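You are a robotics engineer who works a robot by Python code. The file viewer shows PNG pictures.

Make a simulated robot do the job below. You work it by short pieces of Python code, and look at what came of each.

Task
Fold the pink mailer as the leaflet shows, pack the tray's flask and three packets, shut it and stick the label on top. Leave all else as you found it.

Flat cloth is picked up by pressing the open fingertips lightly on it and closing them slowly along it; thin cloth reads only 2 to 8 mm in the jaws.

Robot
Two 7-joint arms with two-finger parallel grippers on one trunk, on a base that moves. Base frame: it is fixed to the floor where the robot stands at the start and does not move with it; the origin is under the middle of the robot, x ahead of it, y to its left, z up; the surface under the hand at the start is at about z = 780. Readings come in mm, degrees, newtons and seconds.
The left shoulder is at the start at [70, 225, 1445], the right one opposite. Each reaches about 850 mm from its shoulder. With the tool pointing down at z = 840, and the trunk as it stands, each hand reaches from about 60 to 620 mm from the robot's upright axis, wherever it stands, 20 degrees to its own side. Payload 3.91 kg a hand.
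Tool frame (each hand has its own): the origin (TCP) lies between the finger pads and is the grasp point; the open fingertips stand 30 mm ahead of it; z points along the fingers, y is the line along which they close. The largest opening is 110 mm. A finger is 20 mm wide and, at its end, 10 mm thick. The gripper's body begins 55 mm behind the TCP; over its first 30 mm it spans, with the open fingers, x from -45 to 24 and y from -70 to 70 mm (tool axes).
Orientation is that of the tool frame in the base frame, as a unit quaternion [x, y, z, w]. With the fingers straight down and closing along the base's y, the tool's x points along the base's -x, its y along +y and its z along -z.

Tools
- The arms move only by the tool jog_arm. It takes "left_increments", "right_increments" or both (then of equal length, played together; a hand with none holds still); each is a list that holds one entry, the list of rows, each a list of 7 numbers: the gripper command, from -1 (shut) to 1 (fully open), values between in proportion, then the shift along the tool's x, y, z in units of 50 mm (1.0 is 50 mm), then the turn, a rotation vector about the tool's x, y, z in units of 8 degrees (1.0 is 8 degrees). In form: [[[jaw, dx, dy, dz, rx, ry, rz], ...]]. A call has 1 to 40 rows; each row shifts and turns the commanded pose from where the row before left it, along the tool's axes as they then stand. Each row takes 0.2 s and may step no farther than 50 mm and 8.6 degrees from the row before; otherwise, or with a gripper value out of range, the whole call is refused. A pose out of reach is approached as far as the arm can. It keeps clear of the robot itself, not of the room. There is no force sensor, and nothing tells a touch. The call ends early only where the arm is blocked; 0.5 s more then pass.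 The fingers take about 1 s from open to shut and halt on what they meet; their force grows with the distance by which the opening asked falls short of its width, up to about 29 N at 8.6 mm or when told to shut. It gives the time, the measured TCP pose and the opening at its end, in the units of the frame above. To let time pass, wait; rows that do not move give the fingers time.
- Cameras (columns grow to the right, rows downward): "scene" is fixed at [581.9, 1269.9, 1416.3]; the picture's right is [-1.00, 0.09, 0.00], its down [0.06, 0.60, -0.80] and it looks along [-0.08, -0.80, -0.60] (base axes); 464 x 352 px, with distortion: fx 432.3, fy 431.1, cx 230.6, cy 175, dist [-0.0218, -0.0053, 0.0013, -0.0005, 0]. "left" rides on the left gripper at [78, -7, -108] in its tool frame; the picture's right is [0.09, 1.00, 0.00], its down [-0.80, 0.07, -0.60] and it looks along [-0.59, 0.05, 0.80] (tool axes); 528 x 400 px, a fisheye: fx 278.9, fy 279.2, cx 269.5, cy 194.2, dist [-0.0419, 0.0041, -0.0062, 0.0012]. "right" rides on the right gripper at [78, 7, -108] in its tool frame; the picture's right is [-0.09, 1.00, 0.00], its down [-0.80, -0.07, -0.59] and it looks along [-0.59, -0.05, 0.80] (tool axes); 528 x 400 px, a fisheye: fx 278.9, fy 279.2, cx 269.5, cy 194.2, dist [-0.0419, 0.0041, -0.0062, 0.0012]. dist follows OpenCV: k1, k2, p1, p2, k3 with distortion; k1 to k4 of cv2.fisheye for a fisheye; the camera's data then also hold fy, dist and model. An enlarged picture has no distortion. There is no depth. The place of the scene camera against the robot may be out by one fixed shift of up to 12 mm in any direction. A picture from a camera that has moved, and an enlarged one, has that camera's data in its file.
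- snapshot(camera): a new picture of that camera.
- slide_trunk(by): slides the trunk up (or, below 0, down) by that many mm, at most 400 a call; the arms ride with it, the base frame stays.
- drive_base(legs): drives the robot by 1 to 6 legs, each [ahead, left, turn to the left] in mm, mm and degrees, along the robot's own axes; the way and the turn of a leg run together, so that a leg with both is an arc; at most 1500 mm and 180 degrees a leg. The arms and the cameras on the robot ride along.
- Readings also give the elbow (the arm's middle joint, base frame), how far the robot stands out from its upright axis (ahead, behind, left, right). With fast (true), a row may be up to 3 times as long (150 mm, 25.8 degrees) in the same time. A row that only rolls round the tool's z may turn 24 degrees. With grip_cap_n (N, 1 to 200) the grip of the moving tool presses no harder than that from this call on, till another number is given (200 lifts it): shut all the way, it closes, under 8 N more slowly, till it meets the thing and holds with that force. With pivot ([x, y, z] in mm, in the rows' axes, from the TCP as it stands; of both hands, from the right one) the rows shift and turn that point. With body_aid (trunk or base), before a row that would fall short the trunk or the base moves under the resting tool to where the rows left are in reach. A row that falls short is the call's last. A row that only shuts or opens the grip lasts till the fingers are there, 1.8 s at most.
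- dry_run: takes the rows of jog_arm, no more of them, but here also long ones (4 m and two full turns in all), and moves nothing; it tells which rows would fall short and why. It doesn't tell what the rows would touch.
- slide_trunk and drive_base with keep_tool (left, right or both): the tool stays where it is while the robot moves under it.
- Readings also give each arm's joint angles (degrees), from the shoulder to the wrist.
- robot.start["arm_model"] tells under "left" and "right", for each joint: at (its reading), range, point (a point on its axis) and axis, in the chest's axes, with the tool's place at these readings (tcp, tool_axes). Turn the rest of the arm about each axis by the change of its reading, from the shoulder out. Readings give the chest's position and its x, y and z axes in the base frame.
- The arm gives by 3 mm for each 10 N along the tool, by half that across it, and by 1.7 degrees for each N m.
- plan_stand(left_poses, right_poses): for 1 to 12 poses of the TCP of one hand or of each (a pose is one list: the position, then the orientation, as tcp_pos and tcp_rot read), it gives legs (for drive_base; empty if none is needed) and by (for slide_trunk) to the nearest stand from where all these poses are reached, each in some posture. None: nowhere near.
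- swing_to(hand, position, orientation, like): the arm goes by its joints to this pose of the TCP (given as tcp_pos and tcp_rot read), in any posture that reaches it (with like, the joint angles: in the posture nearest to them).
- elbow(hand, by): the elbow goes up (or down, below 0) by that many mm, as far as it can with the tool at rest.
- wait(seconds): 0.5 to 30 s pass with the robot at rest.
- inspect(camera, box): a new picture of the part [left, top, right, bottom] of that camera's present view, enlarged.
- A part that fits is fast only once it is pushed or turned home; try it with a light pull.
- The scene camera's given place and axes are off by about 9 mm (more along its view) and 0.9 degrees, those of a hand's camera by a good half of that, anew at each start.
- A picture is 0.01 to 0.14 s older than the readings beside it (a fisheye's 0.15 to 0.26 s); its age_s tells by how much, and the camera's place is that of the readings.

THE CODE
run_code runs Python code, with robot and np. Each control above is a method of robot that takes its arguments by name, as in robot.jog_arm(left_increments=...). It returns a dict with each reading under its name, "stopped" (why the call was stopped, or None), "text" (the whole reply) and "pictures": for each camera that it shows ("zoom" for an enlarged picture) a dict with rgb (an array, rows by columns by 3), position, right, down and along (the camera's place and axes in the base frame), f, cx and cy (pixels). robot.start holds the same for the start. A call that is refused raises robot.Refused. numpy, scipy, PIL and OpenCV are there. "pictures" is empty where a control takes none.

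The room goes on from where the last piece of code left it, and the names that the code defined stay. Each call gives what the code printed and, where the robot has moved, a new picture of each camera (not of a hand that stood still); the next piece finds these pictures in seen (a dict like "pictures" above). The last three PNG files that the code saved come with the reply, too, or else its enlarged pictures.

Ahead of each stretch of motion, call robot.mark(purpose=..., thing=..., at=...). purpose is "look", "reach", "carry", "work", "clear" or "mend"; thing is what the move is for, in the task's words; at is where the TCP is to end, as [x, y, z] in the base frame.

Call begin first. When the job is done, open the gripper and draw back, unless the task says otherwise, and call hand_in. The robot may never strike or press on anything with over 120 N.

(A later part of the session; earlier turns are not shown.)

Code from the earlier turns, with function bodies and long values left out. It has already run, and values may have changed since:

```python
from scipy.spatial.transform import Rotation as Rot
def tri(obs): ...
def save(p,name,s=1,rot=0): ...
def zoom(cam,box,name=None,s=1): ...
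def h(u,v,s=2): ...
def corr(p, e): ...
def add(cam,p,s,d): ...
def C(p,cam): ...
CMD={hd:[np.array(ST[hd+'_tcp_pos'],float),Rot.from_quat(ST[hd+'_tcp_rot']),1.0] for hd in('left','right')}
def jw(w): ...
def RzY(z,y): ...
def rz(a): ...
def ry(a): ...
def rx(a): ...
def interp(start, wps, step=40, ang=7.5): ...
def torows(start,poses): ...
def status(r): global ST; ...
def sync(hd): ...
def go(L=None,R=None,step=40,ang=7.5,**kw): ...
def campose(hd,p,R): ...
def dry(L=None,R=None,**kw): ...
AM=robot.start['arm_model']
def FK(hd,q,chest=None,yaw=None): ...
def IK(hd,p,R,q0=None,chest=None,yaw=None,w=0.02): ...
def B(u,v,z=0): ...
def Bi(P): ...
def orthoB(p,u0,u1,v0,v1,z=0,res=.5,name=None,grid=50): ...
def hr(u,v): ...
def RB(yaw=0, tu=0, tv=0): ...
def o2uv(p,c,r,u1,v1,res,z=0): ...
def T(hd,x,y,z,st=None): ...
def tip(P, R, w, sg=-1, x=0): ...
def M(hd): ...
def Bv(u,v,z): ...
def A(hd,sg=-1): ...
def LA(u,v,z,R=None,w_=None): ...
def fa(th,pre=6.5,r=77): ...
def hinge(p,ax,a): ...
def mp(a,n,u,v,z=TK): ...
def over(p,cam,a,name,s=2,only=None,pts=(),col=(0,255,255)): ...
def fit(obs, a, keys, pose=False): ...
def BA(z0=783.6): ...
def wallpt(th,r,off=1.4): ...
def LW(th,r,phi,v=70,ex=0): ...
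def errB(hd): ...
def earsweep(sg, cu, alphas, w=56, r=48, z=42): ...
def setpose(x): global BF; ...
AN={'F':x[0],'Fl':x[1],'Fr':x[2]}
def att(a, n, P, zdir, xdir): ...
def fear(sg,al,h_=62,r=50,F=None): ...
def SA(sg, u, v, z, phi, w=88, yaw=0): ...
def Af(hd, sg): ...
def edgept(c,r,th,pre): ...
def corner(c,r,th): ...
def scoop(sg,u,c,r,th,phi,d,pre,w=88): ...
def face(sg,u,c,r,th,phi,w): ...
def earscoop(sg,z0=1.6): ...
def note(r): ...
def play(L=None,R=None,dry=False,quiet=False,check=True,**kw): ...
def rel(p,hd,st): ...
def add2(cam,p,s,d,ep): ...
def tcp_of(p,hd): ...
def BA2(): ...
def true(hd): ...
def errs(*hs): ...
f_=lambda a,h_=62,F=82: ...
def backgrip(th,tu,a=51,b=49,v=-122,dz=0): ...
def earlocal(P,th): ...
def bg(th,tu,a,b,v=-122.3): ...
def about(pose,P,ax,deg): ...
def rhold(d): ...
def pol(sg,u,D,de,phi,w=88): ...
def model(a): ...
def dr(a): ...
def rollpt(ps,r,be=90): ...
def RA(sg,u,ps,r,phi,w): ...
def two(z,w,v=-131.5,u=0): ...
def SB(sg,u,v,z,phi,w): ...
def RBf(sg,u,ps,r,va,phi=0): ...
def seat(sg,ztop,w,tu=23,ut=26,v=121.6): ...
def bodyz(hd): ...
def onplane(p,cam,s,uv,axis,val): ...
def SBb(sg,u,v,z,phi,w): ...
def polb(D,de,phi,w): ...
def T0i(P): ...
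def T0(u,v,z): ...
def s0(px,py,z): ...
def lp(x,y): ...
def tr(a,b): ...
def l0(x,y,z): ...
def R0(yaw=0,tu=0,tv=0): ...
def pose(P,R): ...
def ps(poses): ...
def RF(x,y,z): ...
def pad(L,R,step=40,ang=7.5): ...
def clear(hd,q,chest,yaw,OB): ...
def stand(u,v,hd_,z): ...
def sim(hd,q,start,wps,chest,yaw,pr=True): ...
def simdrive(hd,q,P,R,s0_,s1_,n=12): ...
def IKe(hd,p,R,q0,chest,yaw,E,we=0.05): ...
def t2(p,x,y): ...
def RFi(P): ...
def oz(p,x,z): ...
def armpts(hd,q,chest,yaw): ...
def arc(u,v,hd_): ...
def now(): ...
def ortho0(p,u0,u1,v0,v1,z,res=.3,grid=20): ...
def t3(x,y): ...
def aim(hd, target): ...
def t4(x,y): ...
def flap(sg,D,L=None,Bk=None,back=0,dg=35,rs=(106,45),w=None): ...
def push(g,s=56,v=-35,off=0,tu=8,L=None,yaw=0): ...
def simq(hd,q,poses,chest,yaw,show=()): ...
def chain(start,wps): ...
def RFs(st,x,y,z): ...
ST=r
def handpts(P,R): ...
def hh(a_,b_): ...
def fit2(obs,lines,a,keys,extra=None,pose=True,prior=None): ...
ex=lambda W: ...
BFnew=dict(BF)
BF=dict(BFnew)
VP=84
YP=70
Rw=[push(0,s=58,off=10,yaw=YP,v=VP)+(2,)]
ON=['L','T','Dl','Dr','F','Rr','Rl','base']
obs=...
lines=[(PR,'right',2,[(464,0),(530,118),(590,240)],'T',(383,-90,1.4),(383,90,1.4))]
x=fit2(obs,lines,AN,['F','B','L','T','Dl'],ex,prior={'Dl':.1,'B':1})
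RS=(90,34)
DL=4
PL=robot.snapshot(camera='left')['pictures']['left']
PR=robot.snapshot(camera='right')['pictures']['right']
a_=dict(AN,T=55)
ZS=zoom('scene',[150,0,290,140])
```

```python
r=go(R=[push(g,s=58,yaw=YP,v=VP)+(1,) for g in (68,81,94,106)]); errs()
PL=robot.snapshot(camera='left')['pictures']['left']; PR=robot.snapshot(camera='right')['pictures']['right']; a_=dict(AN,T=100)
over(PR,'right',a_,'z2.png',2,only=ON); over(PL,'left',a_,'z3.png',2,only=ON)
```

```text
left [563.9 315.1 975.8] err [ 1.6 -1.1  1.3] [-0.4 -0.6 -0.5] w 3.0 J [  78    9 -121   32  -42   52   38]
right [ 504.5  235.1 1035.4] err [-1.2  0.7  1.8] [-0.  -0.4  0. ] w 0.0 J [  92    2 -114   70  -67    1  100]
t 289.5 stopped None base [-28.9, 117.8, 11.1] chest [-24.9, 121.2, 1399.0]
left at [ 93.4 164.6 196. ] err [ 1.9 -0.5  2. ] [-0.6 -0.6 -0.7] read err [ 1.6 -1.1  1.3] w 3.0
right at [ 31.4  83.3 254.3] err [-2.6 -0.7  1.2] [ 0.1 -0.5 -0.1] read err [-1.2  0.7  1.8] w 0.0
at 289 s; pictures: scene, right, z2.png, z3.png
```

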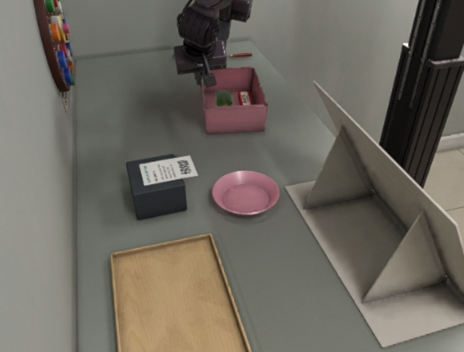

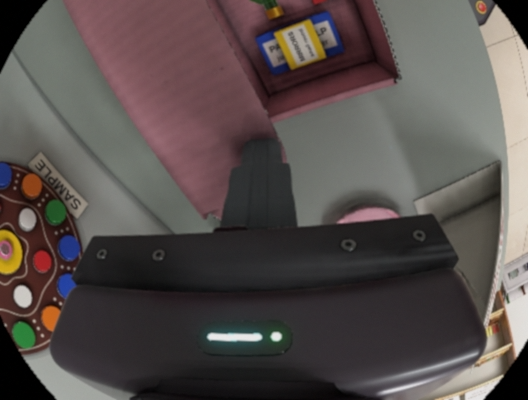

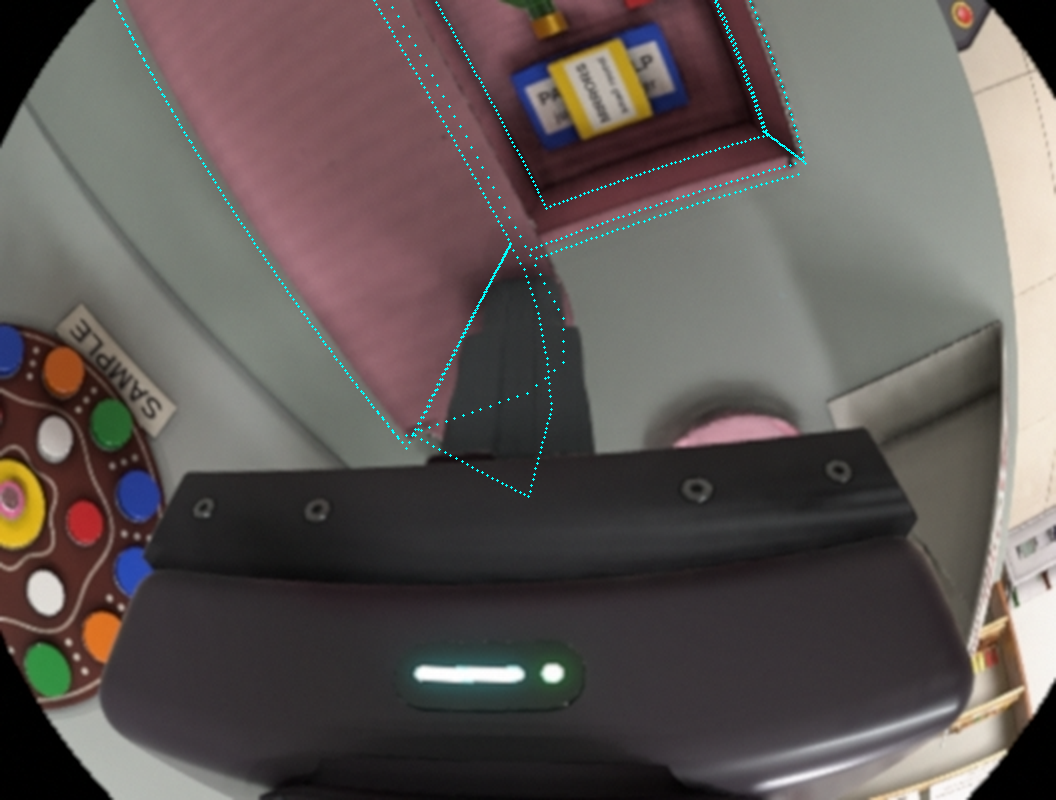

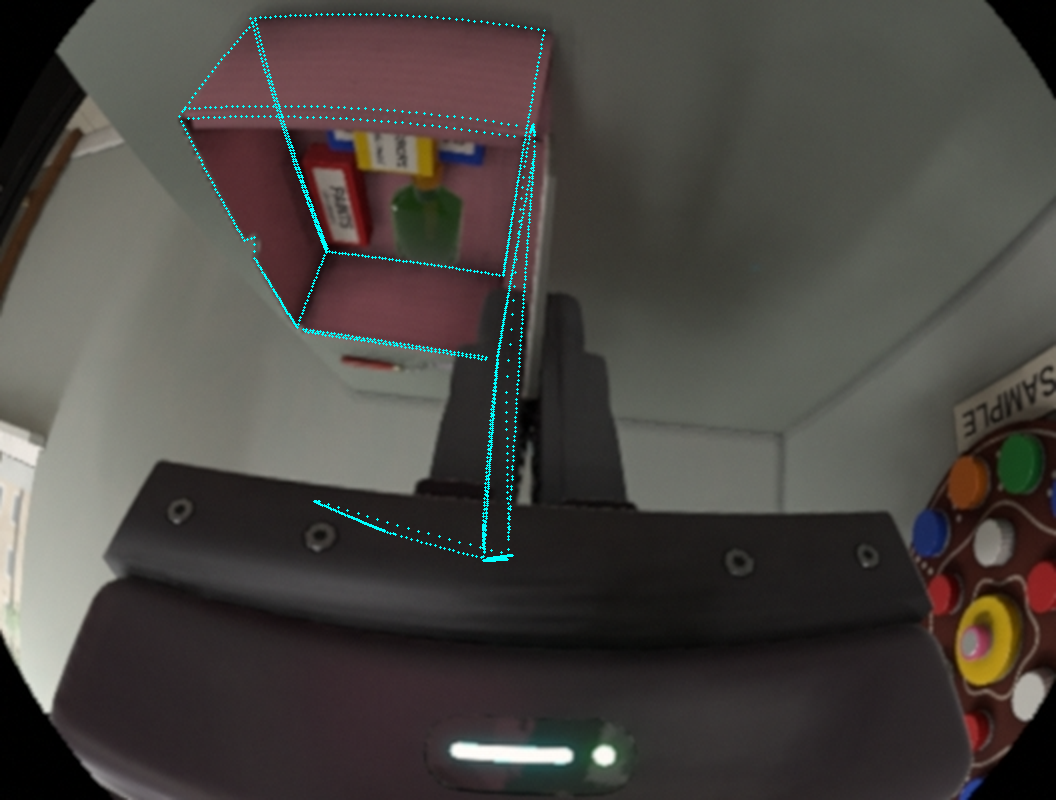

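```python
Rw=[push(g,s=58,yaw=YP,v=VP-d)+(1,) for g,d in ((85,0),(62,0))]+[push(45,s=58,off=16,yaw=YP,v=VP-15)+(1,),(B(60,-60,335),RB(80,4,8),jw(15),3),(B(80,-170,300),RB(90,0,24),jw(30),3),flap(-1,0,back=65,rs=RS,w=30)+(2,),flap(-1,0,back=48,rs=RS,w=30)+(1,)]
for w in Rw: print(np.round(Bi(w[0])),end=' ')
print()
qr=sim('right',ST['right_joint angles'],CMD['right'],Rw+[flap(-1,0,rs=RS)],*now())
print(dry(R=Rw+[flap(-1,0,rs=RS)])['text'])
def twist(sg_): return [flap(sg_,d,rs=RS) for d in (30,60)]+[flap(sg_,85,L=4,rs=RS),flap(sg_,96,L=12,rs=RS)]+[flap(sg_,96,L=l,rs=RS) for l in (27,42)]
for hd,sg_,q in (('left',1,ST['left_joint angles']),('right',-1,qr)):
    cur=flap(sg_,3,rs=RS)
    for w in twist(sg_):
        q0_=q; q,em,ex_,qs=simq(hd,q,chain(cur,[w]),*now()); cur=w; print(hd,np.round(q),'err %.1f'%em,'elb',np.round(ex_[-1]),'step',round(np.abs(np.diff(np.vstack([q0_,qs]),axis=0)).max()))
```

```text
[ 46.  85. 276.] [ 57.  87. 298.] [ 81.  73. 321.] [ 60. -60. 335.] [  80. -170.  300.] [  99. -202.  247.] [  98. -193.  233.] 
[-15.  76. 276.] q [  94.    1. -113.   65.  -68.    5.   97.] err 0.0 elb [-201. -146.  630.] board 264/4 lid 42/4
[ -3.  76. 297.] q [  96.   -0. -113.   63.  -70.    8.   95.] err 0.0 elb [-201. -141.  640.] board 274/4 lid 55/4
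[ 18.  58. 320.] q [  98.    1. -113.   60.  -71.   11.   91.] err 0.0 elb [-202. -146.  652.] board 305/4 lid 66/2
[-25. -70. 335.] q [ 103.   32. -113.   89.  -66.   10.   78.] err 0.0 elb [-240. -306.  669.] board 335/4 lid 73/2
[ -24. -181.  300.] q [  99.   52. -117.   86.  -52.   24.   49.] err 0.0 elb [-301. -388.  640.] board 473/4 lid 78/4
[ -11. -217.  247.] q [  88.   51. -118.   69.  -43.   40.   41.] err 0.0 elb [-294. -382.  603.] board 579/4 lid 80/2
[ -10. -207.  233.] q [  86.   49. -117.   69.  -41.   39.   42.] err 0.0 elb [-289. -377.  596.] board 592/4 lid 65/2
[  -8. -179.  193.] q [  80.   44. -116.   65.  -37.   37.   44.] err 0.0 elb [-276. -359.  572.] board 563/4 lid 18/4
every row is in reach
left [  75.   28. -103.   65.  -39.   16.   61.] err 0.0 elb [-245.  414.  543.] step 10
left [ 69.  33. -97.  83. -37. -15.  90.] err 0.0 elb [-264.  438.  525.] step 8
left [ 64.  29. -93.  88. -40. -40. 114.] err 0.0 elb [-262.  416.  501.] step 6
left [ 61.  28. -97.  92. -29. -55. 120.] err 0.0 elb [-268.  412.  485.] step 8
left [  72.   22. -131.   95.   10.  -63.  118.] err 0.0 elb [-241.  386.  520.] step 20
left [  60.   12. -145.   79.   62.  -66.   87.] err 0.0 elb [-259.  340.  456.] step 34
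right [  75.   58. -108.   89.  -29.    7.   72.] err 0.0 elb [-329. -406.  568.] step 10
right [  71.   58. -104.  102.  -29.  -23.  101.] err 0.0 elb [-333. -406.  557.] step 8
right [ 66.  49. -99. 104. -41. -47. 132.] err 0.0 elb [-306. -376.  531.] step 9
right [ 61.  45. -99. 105. -37. -63. 141.] err 0.0 elb [-301. -360.  507.] step 8
right [  77.   32. -137.  105.   -9.  -77.  148.] err 0.0 elb [-246. -307.  547.] step 21
right [  71.   17. -145.   95.  -17.  -93.  170.] err 2.8 elb [-229. -236.  511.] step 14
at 289 s; pictures: scene
```

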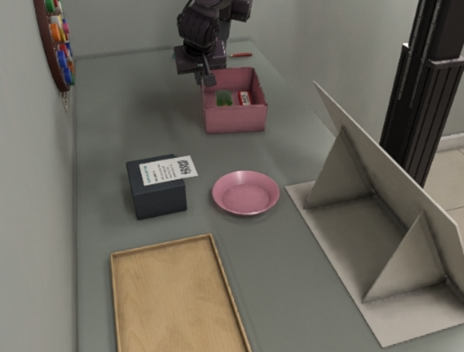

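```python
robot.mark(purpose="reach",thing="lid's right dust flap",at=list(flap(-1,0,rs=RS)[0]))
r=go(R=Rw); errs(); print(np.round(T0i(ST['right_elbow'])))
PL=robot.snapshot(camera='left')['pictures']['left']; PR=robot.snapshot(camera='right')['pictures']['right']; a_=dict(AN,T=48)
ZS=zoom('scene',[150,0,290,140])
over(ZS,'scene',a_,'z1.png',2,only=['F','B','Sl','Rr','T']);over(PR,'right',a_,'z2.png',2,only=ON); over(PL,'left',a_,'z3.png',2,only=ON)
```

```text
left [564.6 314.5 975.5] err [ 2.3 -1.7  1. ] [-0.3  0.2 -0.3] w 2.6 J [  77    8 -124   31  -38   54   41]
right [ 573.4  -39.8 1013.3] err [ 0.3  1.7 -0.2] [ 0.  -0.   0.1] w 30.1 J [  86   50 -117   70  -41   38   42]
t 293.2 stopped None base [-28.9, 117.8, 11.2] chest [-23.8, 119.7, 1402.3]
left at [ 95.2 164.5 195.4] err [ 3.7 -0.6  1.4] [-0.3  0.2 -0.4] read err [ 2.3 -1.7  1. ] w 2.6
right at [  98.7 -190.2  232.6] err [ 0.8  2.5 -0.4] [ 0.1 -0.   0. ] read err [ 0.4  1.7 -0.2] w 30.1
[-290. -377.  600.]
at 293 s; pictures: scene, right, z1.png, z2.png, z3.png
```

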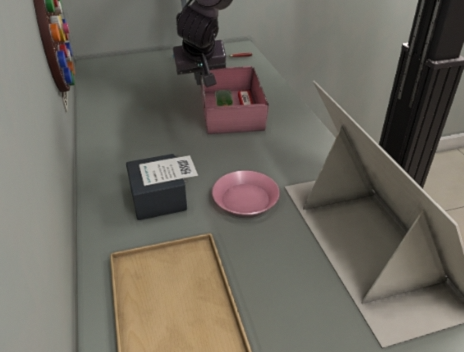

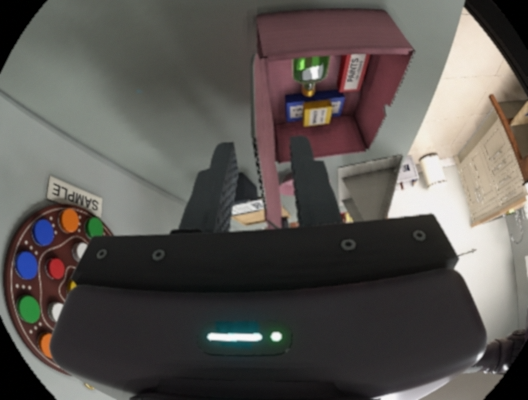

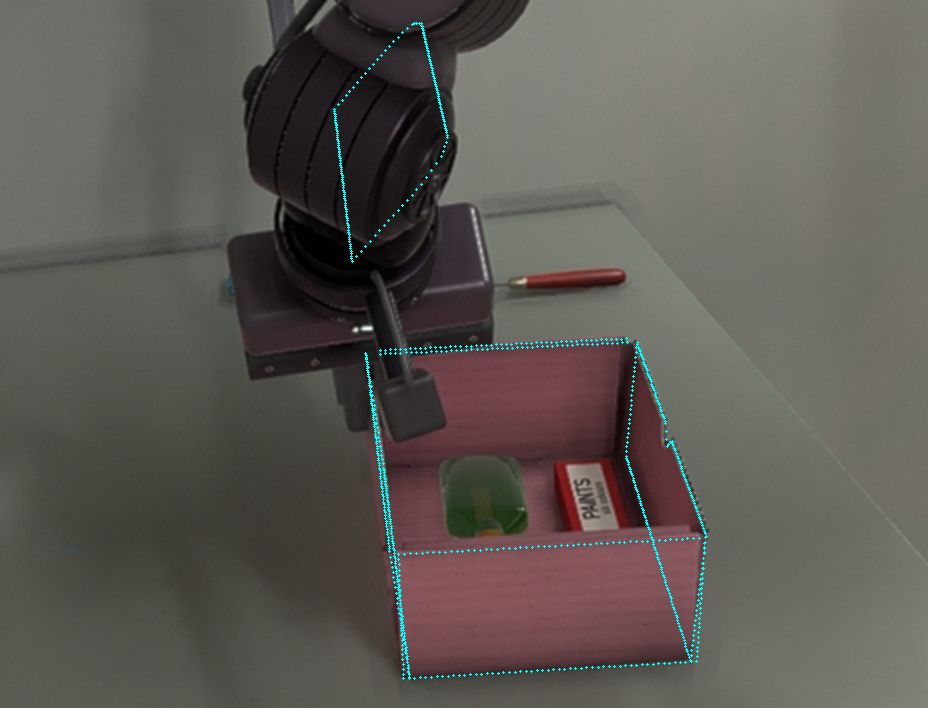

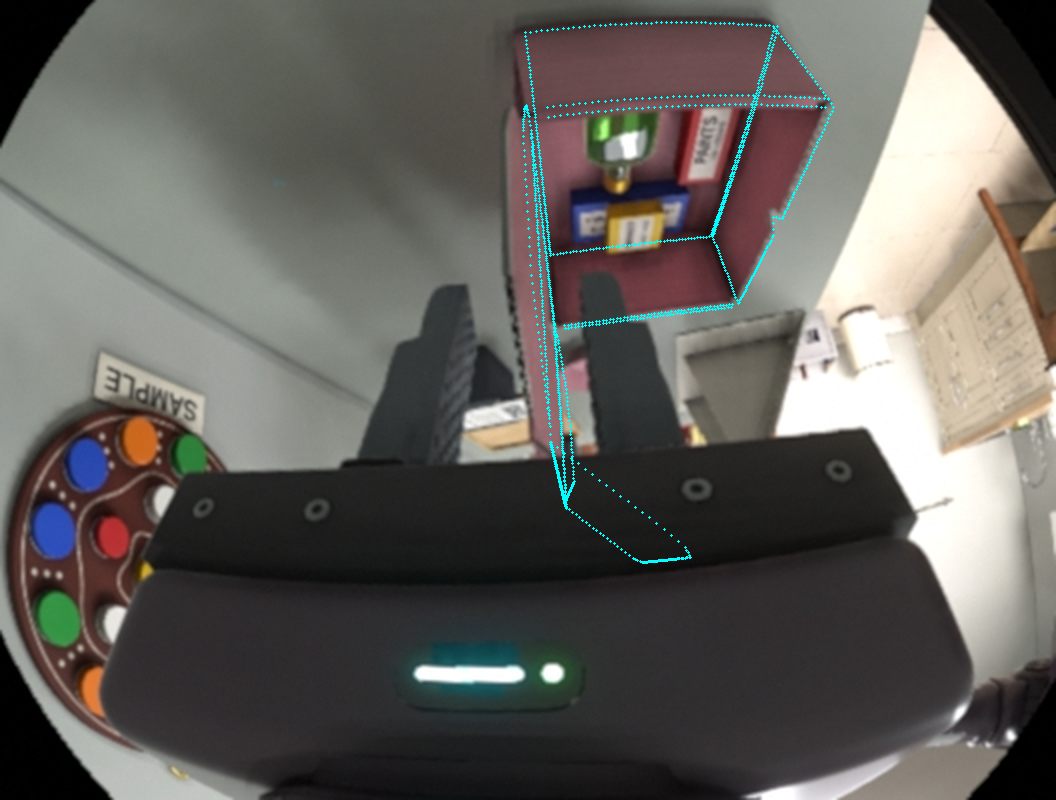

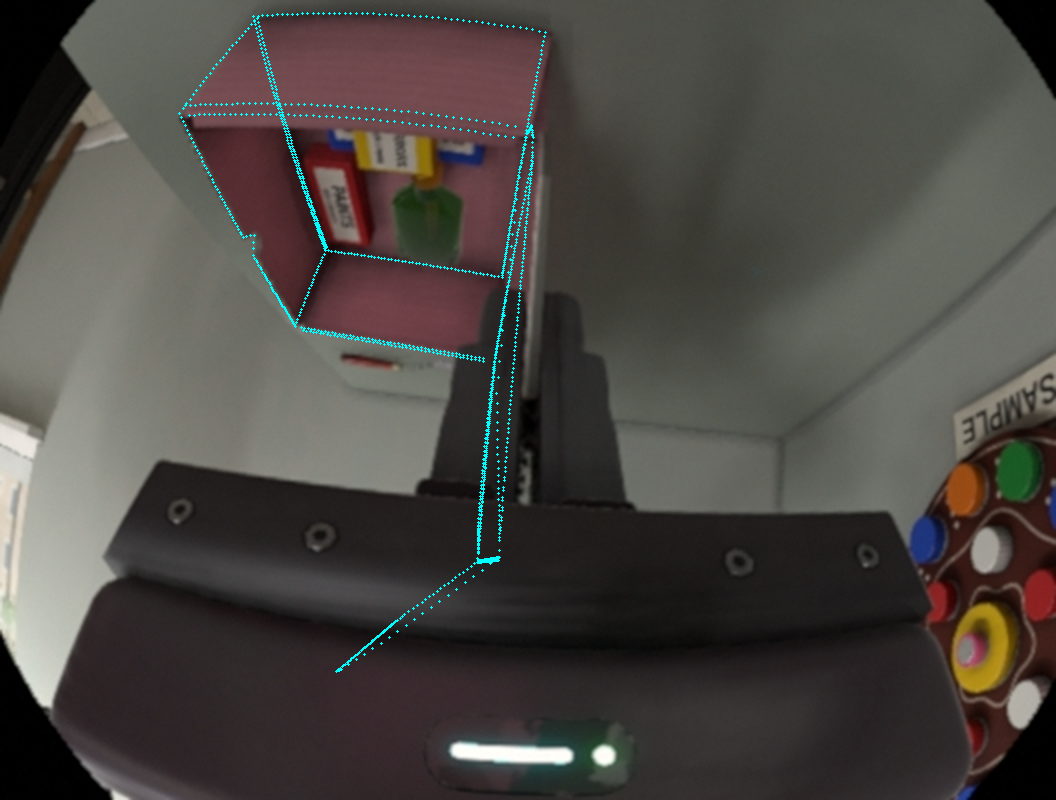

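```python
obs=[(PL,'left',2,(187,122),'F',-156,123),(PL,'left',2,(296,326),'F',-156,-123),
     (ZS,'scene',2,(402,673),'Sl',81,125.5),(ZS,'scene',2,(692,657),'Sl',-81,125.5),(ZS,'scene',2,(701,530),'F',-156,123),(ZS,'scene',2,(635,341),'F',-156,-123),
     (PR,'right',2,(826,103),'F',-156,-123),(PR,'right',2,(734,303),'F',-156,123),(PR,'right',2,(516,33),'Sr',81,-125.5),(PR,'right',2,(511,275),'Dr',281,-182)]
lines=[(PR,'right',2,[(531,440)],'Dr',(281,-182),(305,-115))]
TL,RL=true('left')
ex=lambda W:[3*RL.inv().apply(W('Dl',157.5+100,114+41,1.4)-TL)[1]]
x=fit2(obs,lines,dict(AN,Dl=3),['F','B','L','Dl'],ex,prior={'Dl':.5,'B':1})
setpose(x); AN.update(dict(zip(['F','B','L','Dl'],x[:4]))); AN['T']=48
def Hw(a,n):
    Hm=model(a)[n][0]; Q=rz(BF['TH']); return Q*Rot.from_matrix(Hm[:3,:3]),B(*Hm[:3,3])
def ride(pose,n,a0,a1):
    Q0,t0=Hw(a0,n); Q1,t1=Hw(a1,n); Q=Q1*Q0.inv(); return (Q.apply(pose[0]-t0)+t1,Q*pose[1],pose[2])
g=flap(-1,0,rs=RS); off=true('right')[0]-CMD['right'][0]; print(np.round(Bi(g[0]),1),off)
r=go(R=[(g[0]-off*.5,g[1],jw(12),2),(g[0]-off*.5,g[1],-1,1)],quiet=True); errs()
A0=dict(AN); G0={k:tuple(CMD[k]) for k in CMD}
def both(D,L,Bk=None):
    a=dict(A0,Dl=D,Dr=D,L=L); 
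    if Bk is not None: a['B']=Bk
    return ride(G0['left'],'Dl',A0,a),ride(G0['right'],'Dr',A0,a)
st1=[(15,A0['L']),(35,A0['L']),(55,A0['L']),(72,3),(86,5),(96,10)]; st2=[(96,20),(95,30),(94,41)]
Lw=[both(*s_)[0] for s_ in st1+st2]; Rw=[both(*s_)[1] for s_ in st1+st2]
print(dry(L=Lw,R=Rw)['text']); print(hh(Lw,Rw))
```

```text
{'F': 87.2, 'B': 86.0, 'L': -2.7, 'Dl': 3.7, 'du': 1.8, 'dv': -2.9, 'dth': 0.2} res [-2. -5.  3.  2. -2.  3.  1.  1. -1.  4. -4. -1.  4. -0.  2. -1.  1. -2.
 -2. -3.  3.  0.  0.  2.]
{'O': array([474.7, 147.1, 780.5]), 'TH': np.float64(0.9239632758700425)}
[  97.9 -165.2  193.5] [ 0.8  2.5 -0.4]
left at [ 92.2 167.  195.6] err [ 1.9 -0.6  1.5] [-0.4  0.7 -0.4] read err [ 1.4 -2.2  1.1] w 2.3
right at [  95.8 -164.1  193.3] err [-1.7  2.3 -0.4] [ 0.  -0.4 -0.1] read err [-1.7  1.8 -1.3] w 2.6
every row is in reach
[281, 228, 171, 128, 99, 62, 62, 67, 72]
at 295 s; pictures: scene, right
```

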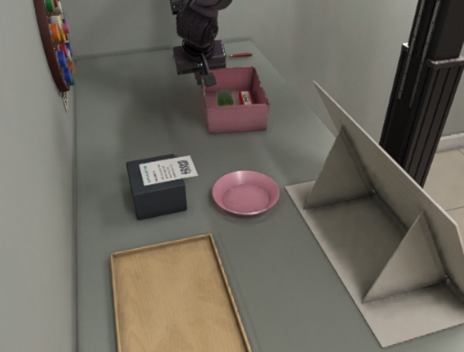

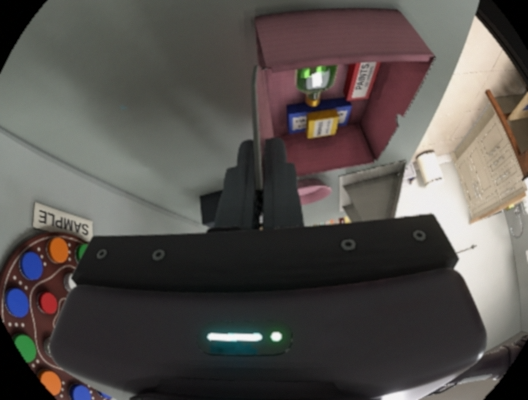

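```python
ns=[2,3,3,3,2,2]
Lw=[both(*s_)[0]+(n,) for s_,n in zip(st1,ns)]; Rw=[both(*s_)[1]+(n,) for s_,n in zip(st1,ns)]
robot.mark(purpose="work",thing="lid's two dust flaps",at=list(Lw[-1][0]))
r=go(L=Lw,R=Rw); errs(); print(np.round(T0i(ST['right_elbow'])),np.round(T0i(ST['left_elbow'])))
def look(a_,box=[150,0,290,140]):
    global PL,PR,ZS
    PL=robot.snapshot(camera='left')['pictures']['left']; PR=robot.snapshot(camera='right')['pictures']['right']
    ZS=zoom('scene',box)
    over(ZS,'scene',a_,'z1.png',2,only=['F','B','Sl','Rr','T','L','Dl']);over(PR,'right',a_,'z2.png',2,only=ON); over(PL,'left',a_,'z3.png',2,only=ON)
look(dict(A0,Dl=96,Dr=96,L=10))
```

```text
left [492.8 253.  968.8] err [0.2 1.3 0.5] [-0.6 -0.   0.7] w 3.2 J [ 58  26 -94  92 -32 -60 118]
right [498.1  39.  971.7] err [ 1.  -0.4  2.8] [ 0.1  0.3 -0.8] w 2.5 J [ 59  46 -96 106 -37 -64 139]
t 298.2 stopped None base [-28.9, 117.9, 11.1] chest [-26.0, 119.4, 1399.3]
left at [ 20.7 105.3 189.8] err [1. 1. 2.] [-0.6  0.1  0.5] read err [0.2 1.3 0.5] w 3.2
right at [  20.4 -109.1  190.9] err [-0.4 -1.   2.5] [ 0.1  0.2 -0.7] read err [ 0.9 -0.4  2.8] w 2.5
[-311. -362.  502.] [-274.  405.  468.]
at 298 s; pictures: scene, right, left, z1.png, z2.png, z3.png
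```

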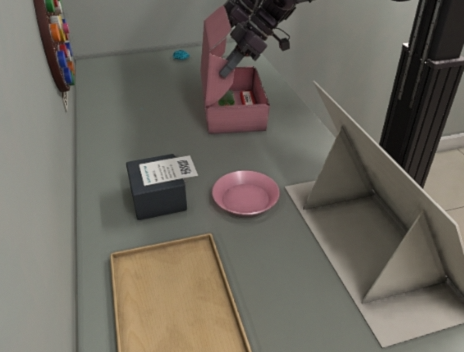

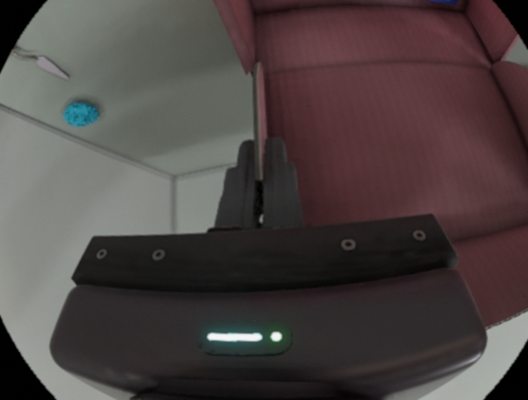

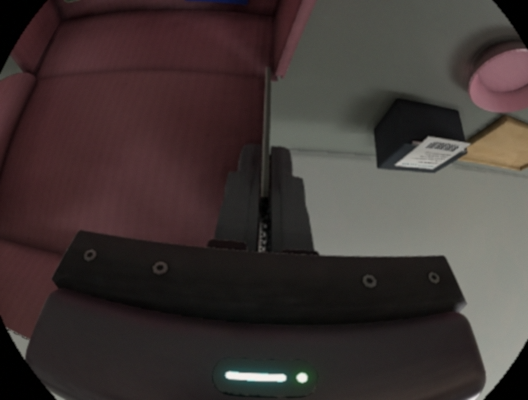

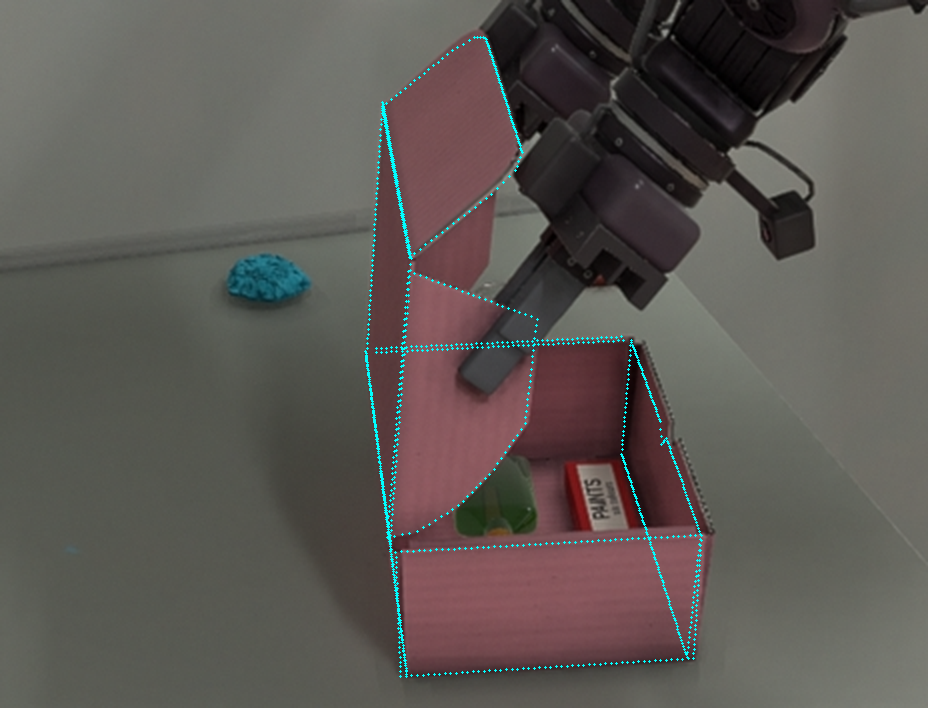

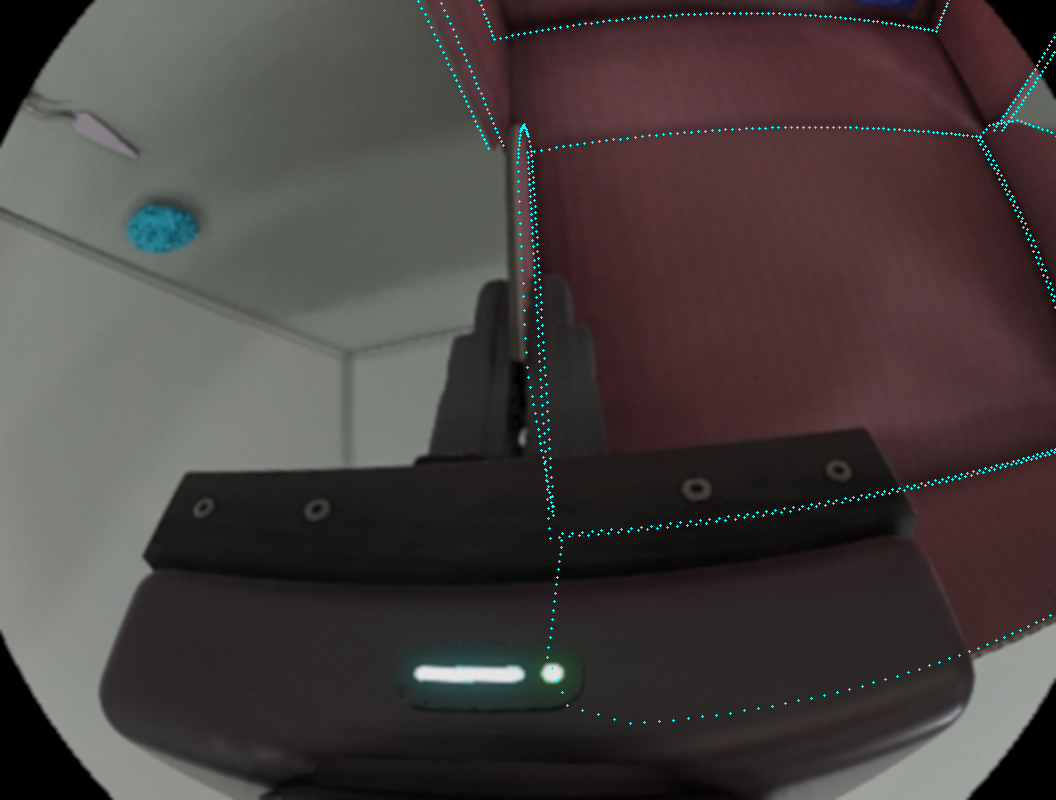

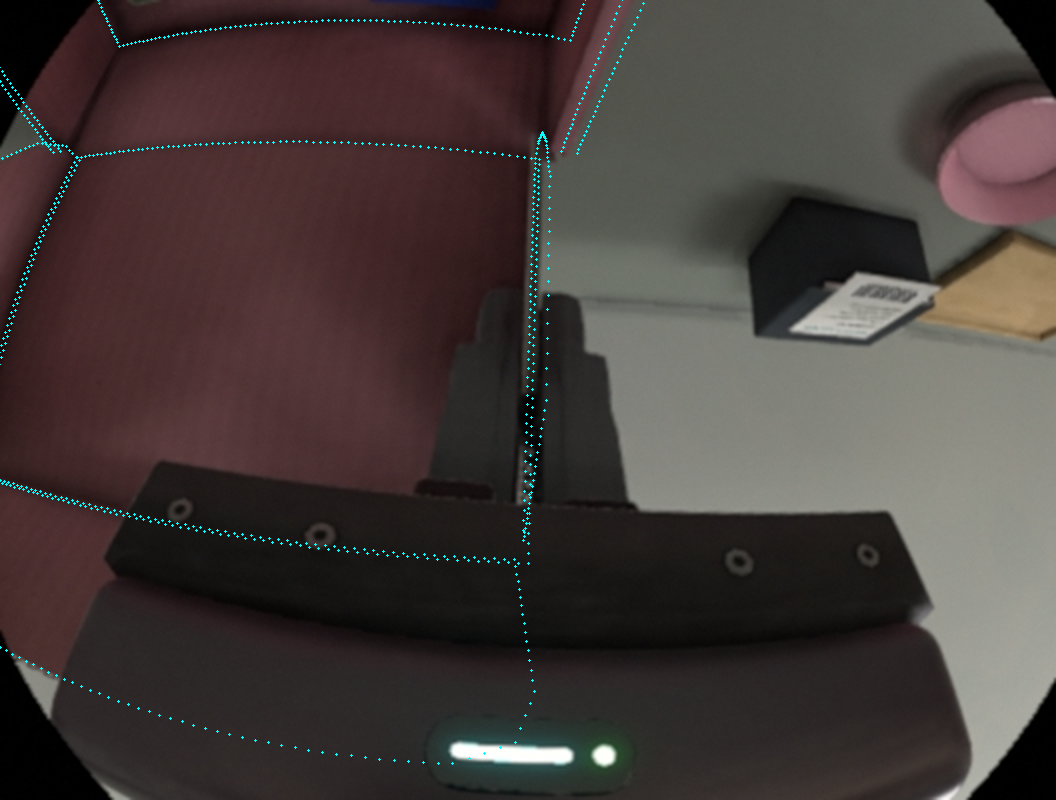

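```python
st2=[(96,20),(95,30)]
Lw=[both(*s_)[0]+(2,) for s_ in st2]; Rw=[both(*s_)[1]+(2,) for s_ in st2]
robot.mark(purpose="work",thing="mailer's lid",at=list(both(94,41)[0][0]))
r=go(L=Lw,R=Rw); errs(); print(np.round(T0i(ST['right_elbow'])),np.round(T0i(ST['left_elbow'])))
look(dict(A0,Dl=95,Dr=95,L=30))
for L_ in (41,48):
    print(L_,dry(L=[both(94,L_)[0]+(3,)],R=[both(94,L_)[1]+(3,)])['text'][:400])
```

```text
left [457.2 254.9 942. ] err [-2.2  2.8  2.5] [-0.9 -0.1  0.6] w 3.4 J [  72   15 -140   92   20  -70  118]
right [462.6  38.4 943.6] err [-1.1  0.4  3.1] [ 0.1 -0.2 -0.4] w 2.5 J [  78   26 -147  103   11  -82  140]
t 299.7 stopped None base [-28.9, 117.9, 11.1] chest [-26.9, 120.7, 1401.1]
left at [-13.6 107.7 160.9] err [-0.1  2.5  1.9] [-0.8 -0.1  0.5] read err [-2.2  2.8  2.5] w 3.4
right at [ -14.4 -108.1  163. ] err [-1.7  0.9  3. ] [ 0.2 -0.3 -0.5] read err [-1.1  0.5  3.1] w 2.5
[-236. -281.  544.] [-236.  359.  518.]
41 right hand would fall short: row 3 (row 3: joint 3, 7 at its end (1 is at the shoulder); short by 10.0 mm and 4.0 degrees; another posture of the arm reaches the last pose; with body_aid the robot looks for a place from which the rows are in reach)
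48 right hand would fall short: row 2, 3 (row 2: joint 3, 7 at its end (1 is at the shoulder); short by 12.0 mm and 5.0 degrees; another posture of the arm reaches the last pose; with body_aid the robot looks for a place from which the rows are in reach)
at 300 s; pictures: scene, right, left, z1.png, z2.png, z3.png
```

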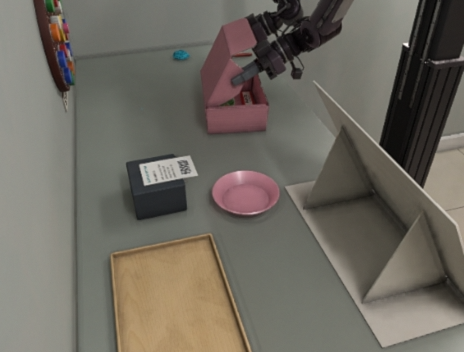

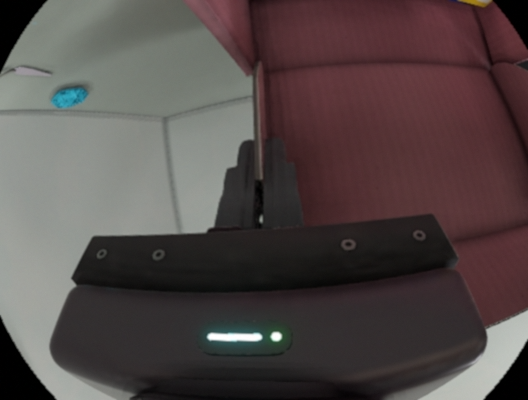

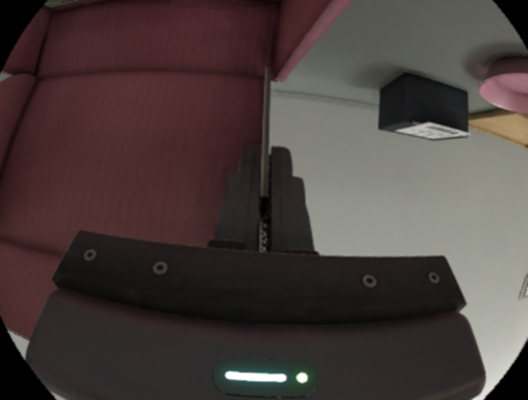

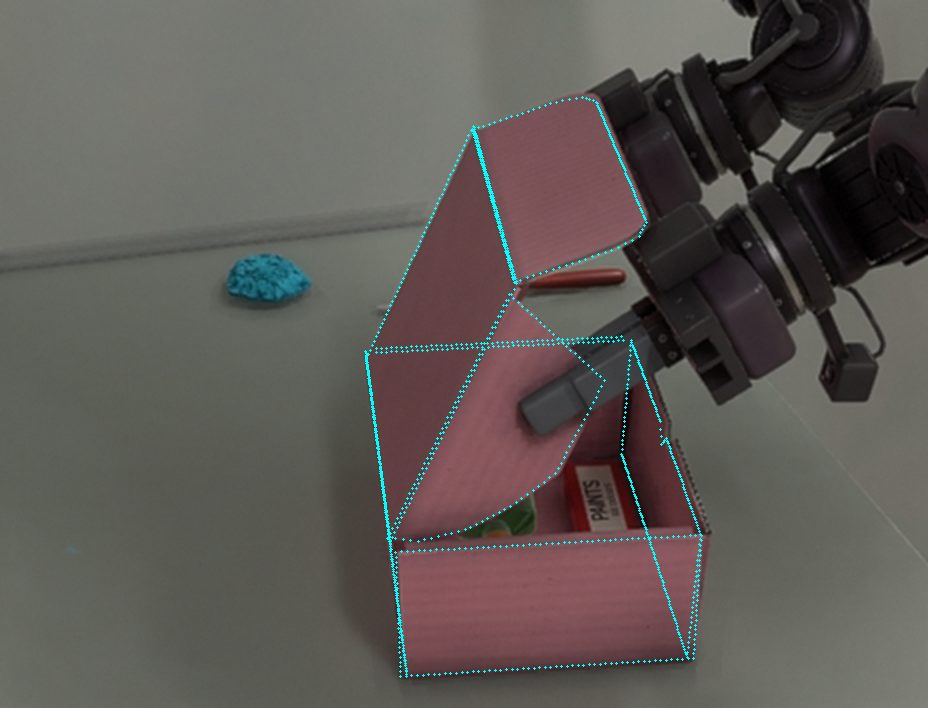

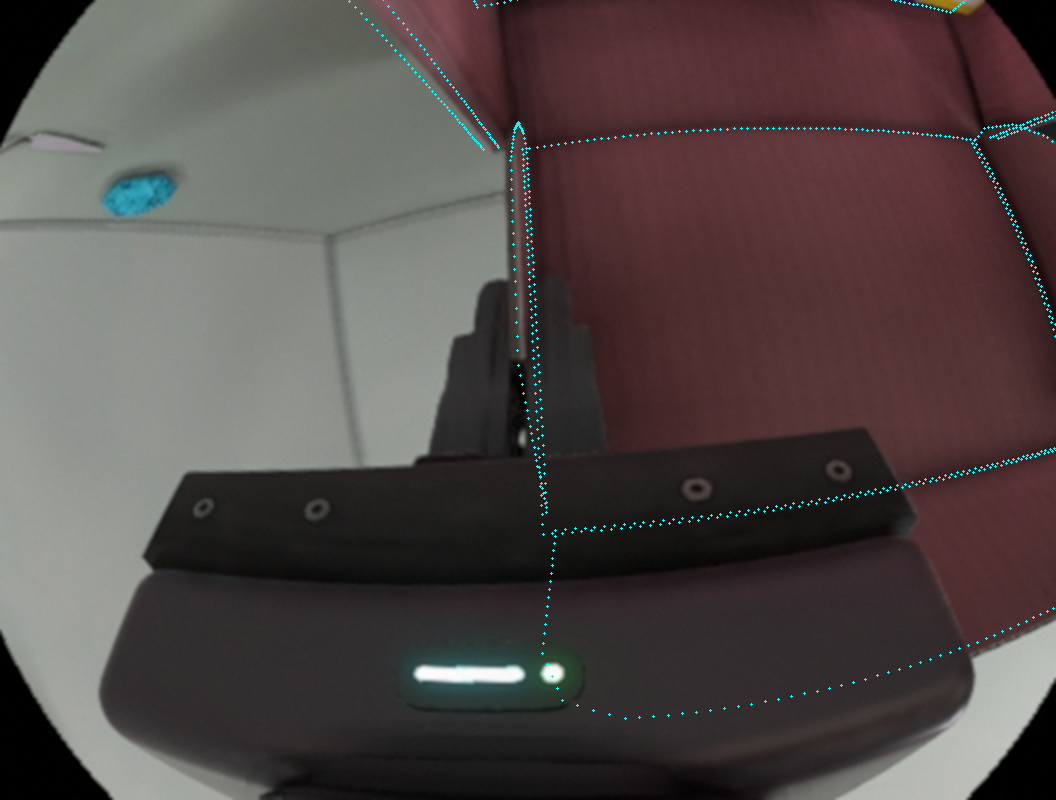

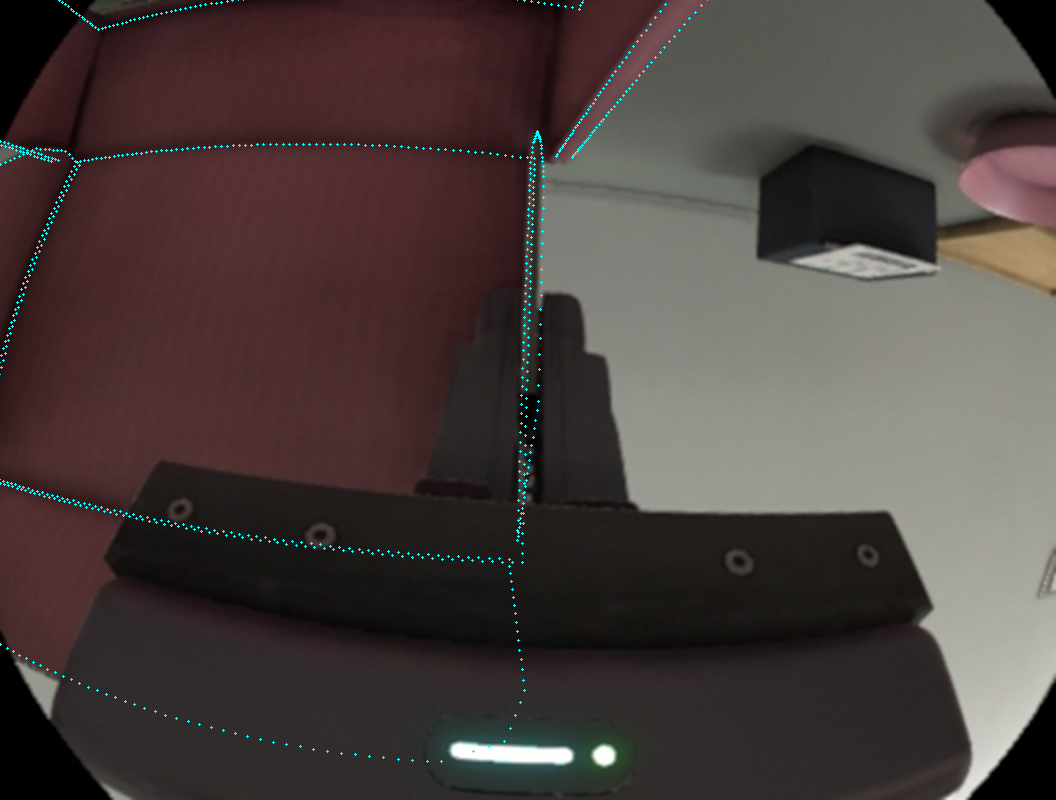

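```python
def selfmotion(hd,q,P,R,n=40,stepd=6,zstop=300):
    q=np.array(q,float); c_=now(); out=[]; prev=None
    lo,hi=np.array(AM[hd]['range']).T
    for k in range(n):
        Jm=[]
        P0,R0_,J0=FK(hd,q,*c_)
        for i in range(7):
            d=np.zeros(7); d[i]=.1; P1,R1,_=FK(hd,q+d,*c_); Jm.append(np.r_[(P1-P0),np.degrees((R1*R0_.inv()).as_rotvec())*4]/.1)
        nv=np.linalg.svd(np.array(Jm).T)[2][-1]
        if prev is None:
            if FK(hd,q+nv,*c_)[2][3][2]>J0[3][2]: nv=-nv
        elif nv@prev<0: nv=-nv
        prev=nv; q,e1,e2=IK(hd,P,R,q+nv*stepd,*c_); E=T0i(FK(hd,q,*c_)[2][3]); out.append((q.copy(),E,e1))
        if E[2]<zstop: break
    return out
for hd in ('right','left'):
    o=selfmotion(hd,ST[hd+'_joint angles'],*CMD[hd][:2],n=60)
    for q,E,e in o[::5]+o[-1:]: print(hd,np.round(q),np.round(E),round(e,1))
```

```text
right [  79.   24. -145.  103.  -10.  -81.  158.] [-230. -273.  552.] 0.0
right [  79.   24. -145.  103.  -10.  -81.  159.] [-230. -272.  552.] 0.0
right [  79.   24. -145.  103.  -10.  -81.  159.] [-230. -272.  552.] 0.0
right [  79.   24. -145.  103.  -10.  -81.  159.] [-230. -272.  552.] 0.0
right [  79.   24. -145.  103.  -10.  -81.  159.] [-230. -272.  552.] 0.0
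right [  79.   24. -145.  103.  -10.  -81.  159.] [-230. -272.  552.] 0.0
right [  79.   24. -145.  103.  -10.  -81.  159.] [-230. -272.  552.] 0.0
right [  79.   24. -145.  103.  -10.  -81.  159.] [-230. -272.  552.] 0.0
right [  79.   24. -145.  103.  -10.  -81.  159.] [-230. -272.  552.] 0.0
right [  79.   24. -145.  103.  -10.  -81.  159.] [-230. -272.  552.] 0.0
right [  79.   24. -145.  103.  -10.  -81.  159.] [-230. -272.  552.] 0.0
right [  79.   24. -145.  103.  -10.  -81.  159.] [-230. -272.  552.] 0.0
right [  79.   24. -145.  103.  -10.  -81.  159.] [-230. -272.  552.] 0.0
left [  71.   16. -138.   91.   22.  -69.  113.] [-238.  359.  512.] 0.0
left [  62.   21. -129.   90.   36.  -65.   91.] [-263.  381.  476.] 0.0
left [  50.   25. -116.   88.   46.  -58.   70.] [-301.  397.  434.] 0.0
left [ 36.  26. -98.  88.  49. -50.  53.] [-349.  401.  393.] 0.0
left [ 21.  24. -79.  88.  48. -41.  37.] [-404.  390.  359.] 0.0
left [  7.  17. -61.  89.  43. -32.  23.] [-462.  360.  333.] 0.0
left [ -4.   7. -43.  90.  35. -24.   8.] [-516.  310.  321.] 0.0
left [-13.  -6. -27.  91.  25. -17.  -8.] [-557.  244.  327.] 0.0
left [-18. -21. -13.  92.  14. -13. -23.] [-575.  173.  350.] 0.0
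left [-18. -21. -13.  92.  14. -13. -23.] [-575.  173.  350.] 0.0
left [-18. -21. -13.  92.  14. -13. -23.] [-575.  173.  350.] 0.0
left [-18. -21. -13.  92.  14. -13. -23.] [-575.  173.  350.] 0.0
left [-18. -21. -13.  92.  14. -13. -23.] [-575.  173.  350.] 0.0
at 300 s; pictures: none, as the robot has not moved
```

```python
import copy
AMs=copy.deepcopy(AM)
AM['right']['range']=[[a-20,b+20] for a,b in AM['right']['range']]
o=selfmotion('right',ST['right_joint angles'],*CMD['right'][:2],n=40)
for q,E,e in o[:8]+o[8::4]: print(np.round(q,1),np.round(E),round(e,1))
AM['right']['range']=AMs['right']['range']
print(ST['right_joint angles'],AM['right']['range'])
for L_ in (33,35,37): print(L_,dry(L=[both(95,L_)[0]+(2,)],R=[both(95,L_)[1]+(2,)])['text'][:200])
```

```text
[  76.9   26.3 -147.1  102.5   15.   -80.8  135.3] [-238. -284.  543.] 0.0
[  76.3   26.6 -147.3  102.3   19.4  -80.7  131.3] [-240. -286.  540.] 0.0
[  75.6   27.  -147.4  102.    23.7  -80.5  127.2] [-241. -288.  537.] 0.0
[  74.8   27.3 -147.4  101.7   27.9  -80.3  123.1] [-243. -289.  534.] 0.0
[  73.9   27.6 -147.2  101.3   32.2  -80.1  118.9] [-245. -290.  530.] 0.0
[  72.9   27.9 -146.9  100.9   36.3  -79.8  114.8] [-247. -292.  525.] 0.0
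[  71.7   28.3 -146.5  100.5   40.3  -79.4  110.6] [-250. -294.  521.] 0.0
[  70.5   28.6 -145.8  100.    44.3  -78.9  106.3] [-253. -295.  516.] 0.0
[  69.2   29.1 -145.    99.5   48.1  -78.4  102.1] [-256. -297.  511.] 0.0
[  62.2   31.4 -138.8   97.4   61.1  -74.9   85.1] [-275. -307.  485.] 0.0
[  52.5   34.7 -127.2   96.    68.5  -68.8   69.8] [-305. -320.  456.] 0.0
[  40.7   37.4 -112.1   95.6   70.1  -61.4   58. ] [-343. -330.  427.] 0.0
[ 28.2  38.1 -95.7  96.   68.5 -53.8  48.6] [-384. -332.  401.] 0.0
[ 15.6  36.3 -79.2  96.6  65.  -46.3  40.2] [-428. -325.  377.] 0.0
[  3.8  31.7 -63.1  97.6  60.  -38.7  31.7] [-474. -306.  357.] 0.0
[ -6.7  24.2 -48.   98.7  53.4 -31.3  22.8] [-520. -274.  341.] 0.0
[77.5, 25.7, -147.3, 103.1, 11.2, -82.2, 139.9] [[-66.0, 170.0], [-23.0, 147.0], [-147.0, 147.0], [2.0, 144.0], [-84.0, 84.0], [-115.0, 115.0], [-172.0, 172.0]]
33 every row is in reach
35 every row is in reach
37 every row is in reach
at 300 s; pictures: scene
```

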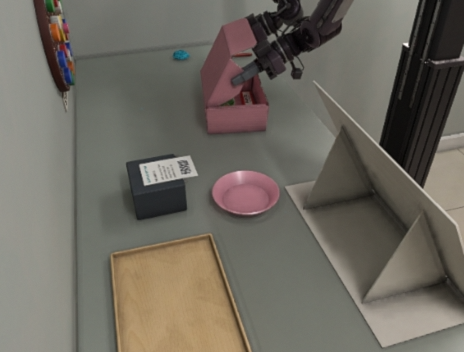

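```python
r=go(L=[both(94,37)[0]+(2,)],R=[both(94,37)[1]+(2,)]); errs()
gr=both(94,37)[1]
def backoff(p,d,w): return (p[0]-p[1].apply([0,0,d]),p[1],jw(w))
A1=dict(A0,Dl=90,Dr=90,L=48)
def lidpt(r_,v,L,Bk=None,off=0):
    a=dict(A0,L=L); 
    if Bk is not None: a['B']=Bk
    return mp(a,'L',157.5+r_,v,-off)
print('lid top r=100 at L=48',lidpt(100,-35,48))
Rw=[backoff(gr,0,12)+(1,),(backoff(gr,58,14)[0],gr[1]*Rot.identity(),jw(14),2),(B(-75,-215,215),RB(30,42),jw(10),4),(B(-20,-175,275),RB(65,20),-1,5),(B(15,-60,245),RB(80,8),-1,4)]
q=sim('right',ST['right_joint angles'],CMD['right'],Rw,*now())
print(dry(R=Rw)['text']); print(dry(L=[both(92,48)[0]+(3,)])['text'])
```

```text
left [448.8 254.9 927.6] err [-1.6  2.   0.7] [-0.9  0.4  1.1] w 3.9 J [  64   12 -145   84   51  -70   94]
right [450.7  40.7 930. ] err [-3.9  3.8  2. ] [ 0.2 -0.1 -1.1] w 2.5 J [  75   17 -148   98  -17  -90  170]
t 300.9 stopped None base [-28.9, 117.8, 11.1] chest [-26.8, 120.4, 1401.0]
left at [-24.1 108.7 147.3] err [-1.5  2.5  0.9] [-0.8  0.4  1. ] read err [-1.5  2.   0.7] w 3.9
right at [ -24.  -108.6  150.6] err [-2.2  1.3  3.1] [ 0.1 -0.4 -1.1] read err [-3.9  3.9  2. ] w 2.5
lid top r=100 at L=48 [ 16.1 -35.  152.6]
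[-113. -108.  147.] q [  74.   18. -145.   98.  -20.  -89.  170.] err 3.4 elb [-228. -244.  527.] board 398/4 lid 181/2
[-165.  -97.  169.] q [  73.   20. -145.  107.  -20.  -98.  170.] err 2.2 elb [-232. -253.  524.] board 394/4 lid 208/2
[-182. -203.  215.] q [  81.   72. -140.  128.   14.  -59.   71.] err 10.3 elb [-396. -444.  588.] board 412/4 lid 237/2
[-121. -173.  275.] q [  98.   56. -119.  119.  -61.  -25.   93.] err 0.0 elb [-319. -402.  636.] board 491/4 lid 153/4
[-68. -65. 245.] q [  92.   29. -115.   93.  -64.   -7.   84.] err 0.0 elb [-229. -289.  624.] board 389/4 lid 65/4
right hand would fall short: row 5, 6, 7, 8, 9, 10, 11, 12 (row 5: joint 3, 7 at its end (1 is at the shoulder); short by 11.0 mm and 4.0 degrees; another posture of the arm reaches the last pose; with body_aid the robot looks for a place from which the rows are in reach)
every row is in reach
at 301 s; pictures: scene, right, left
```

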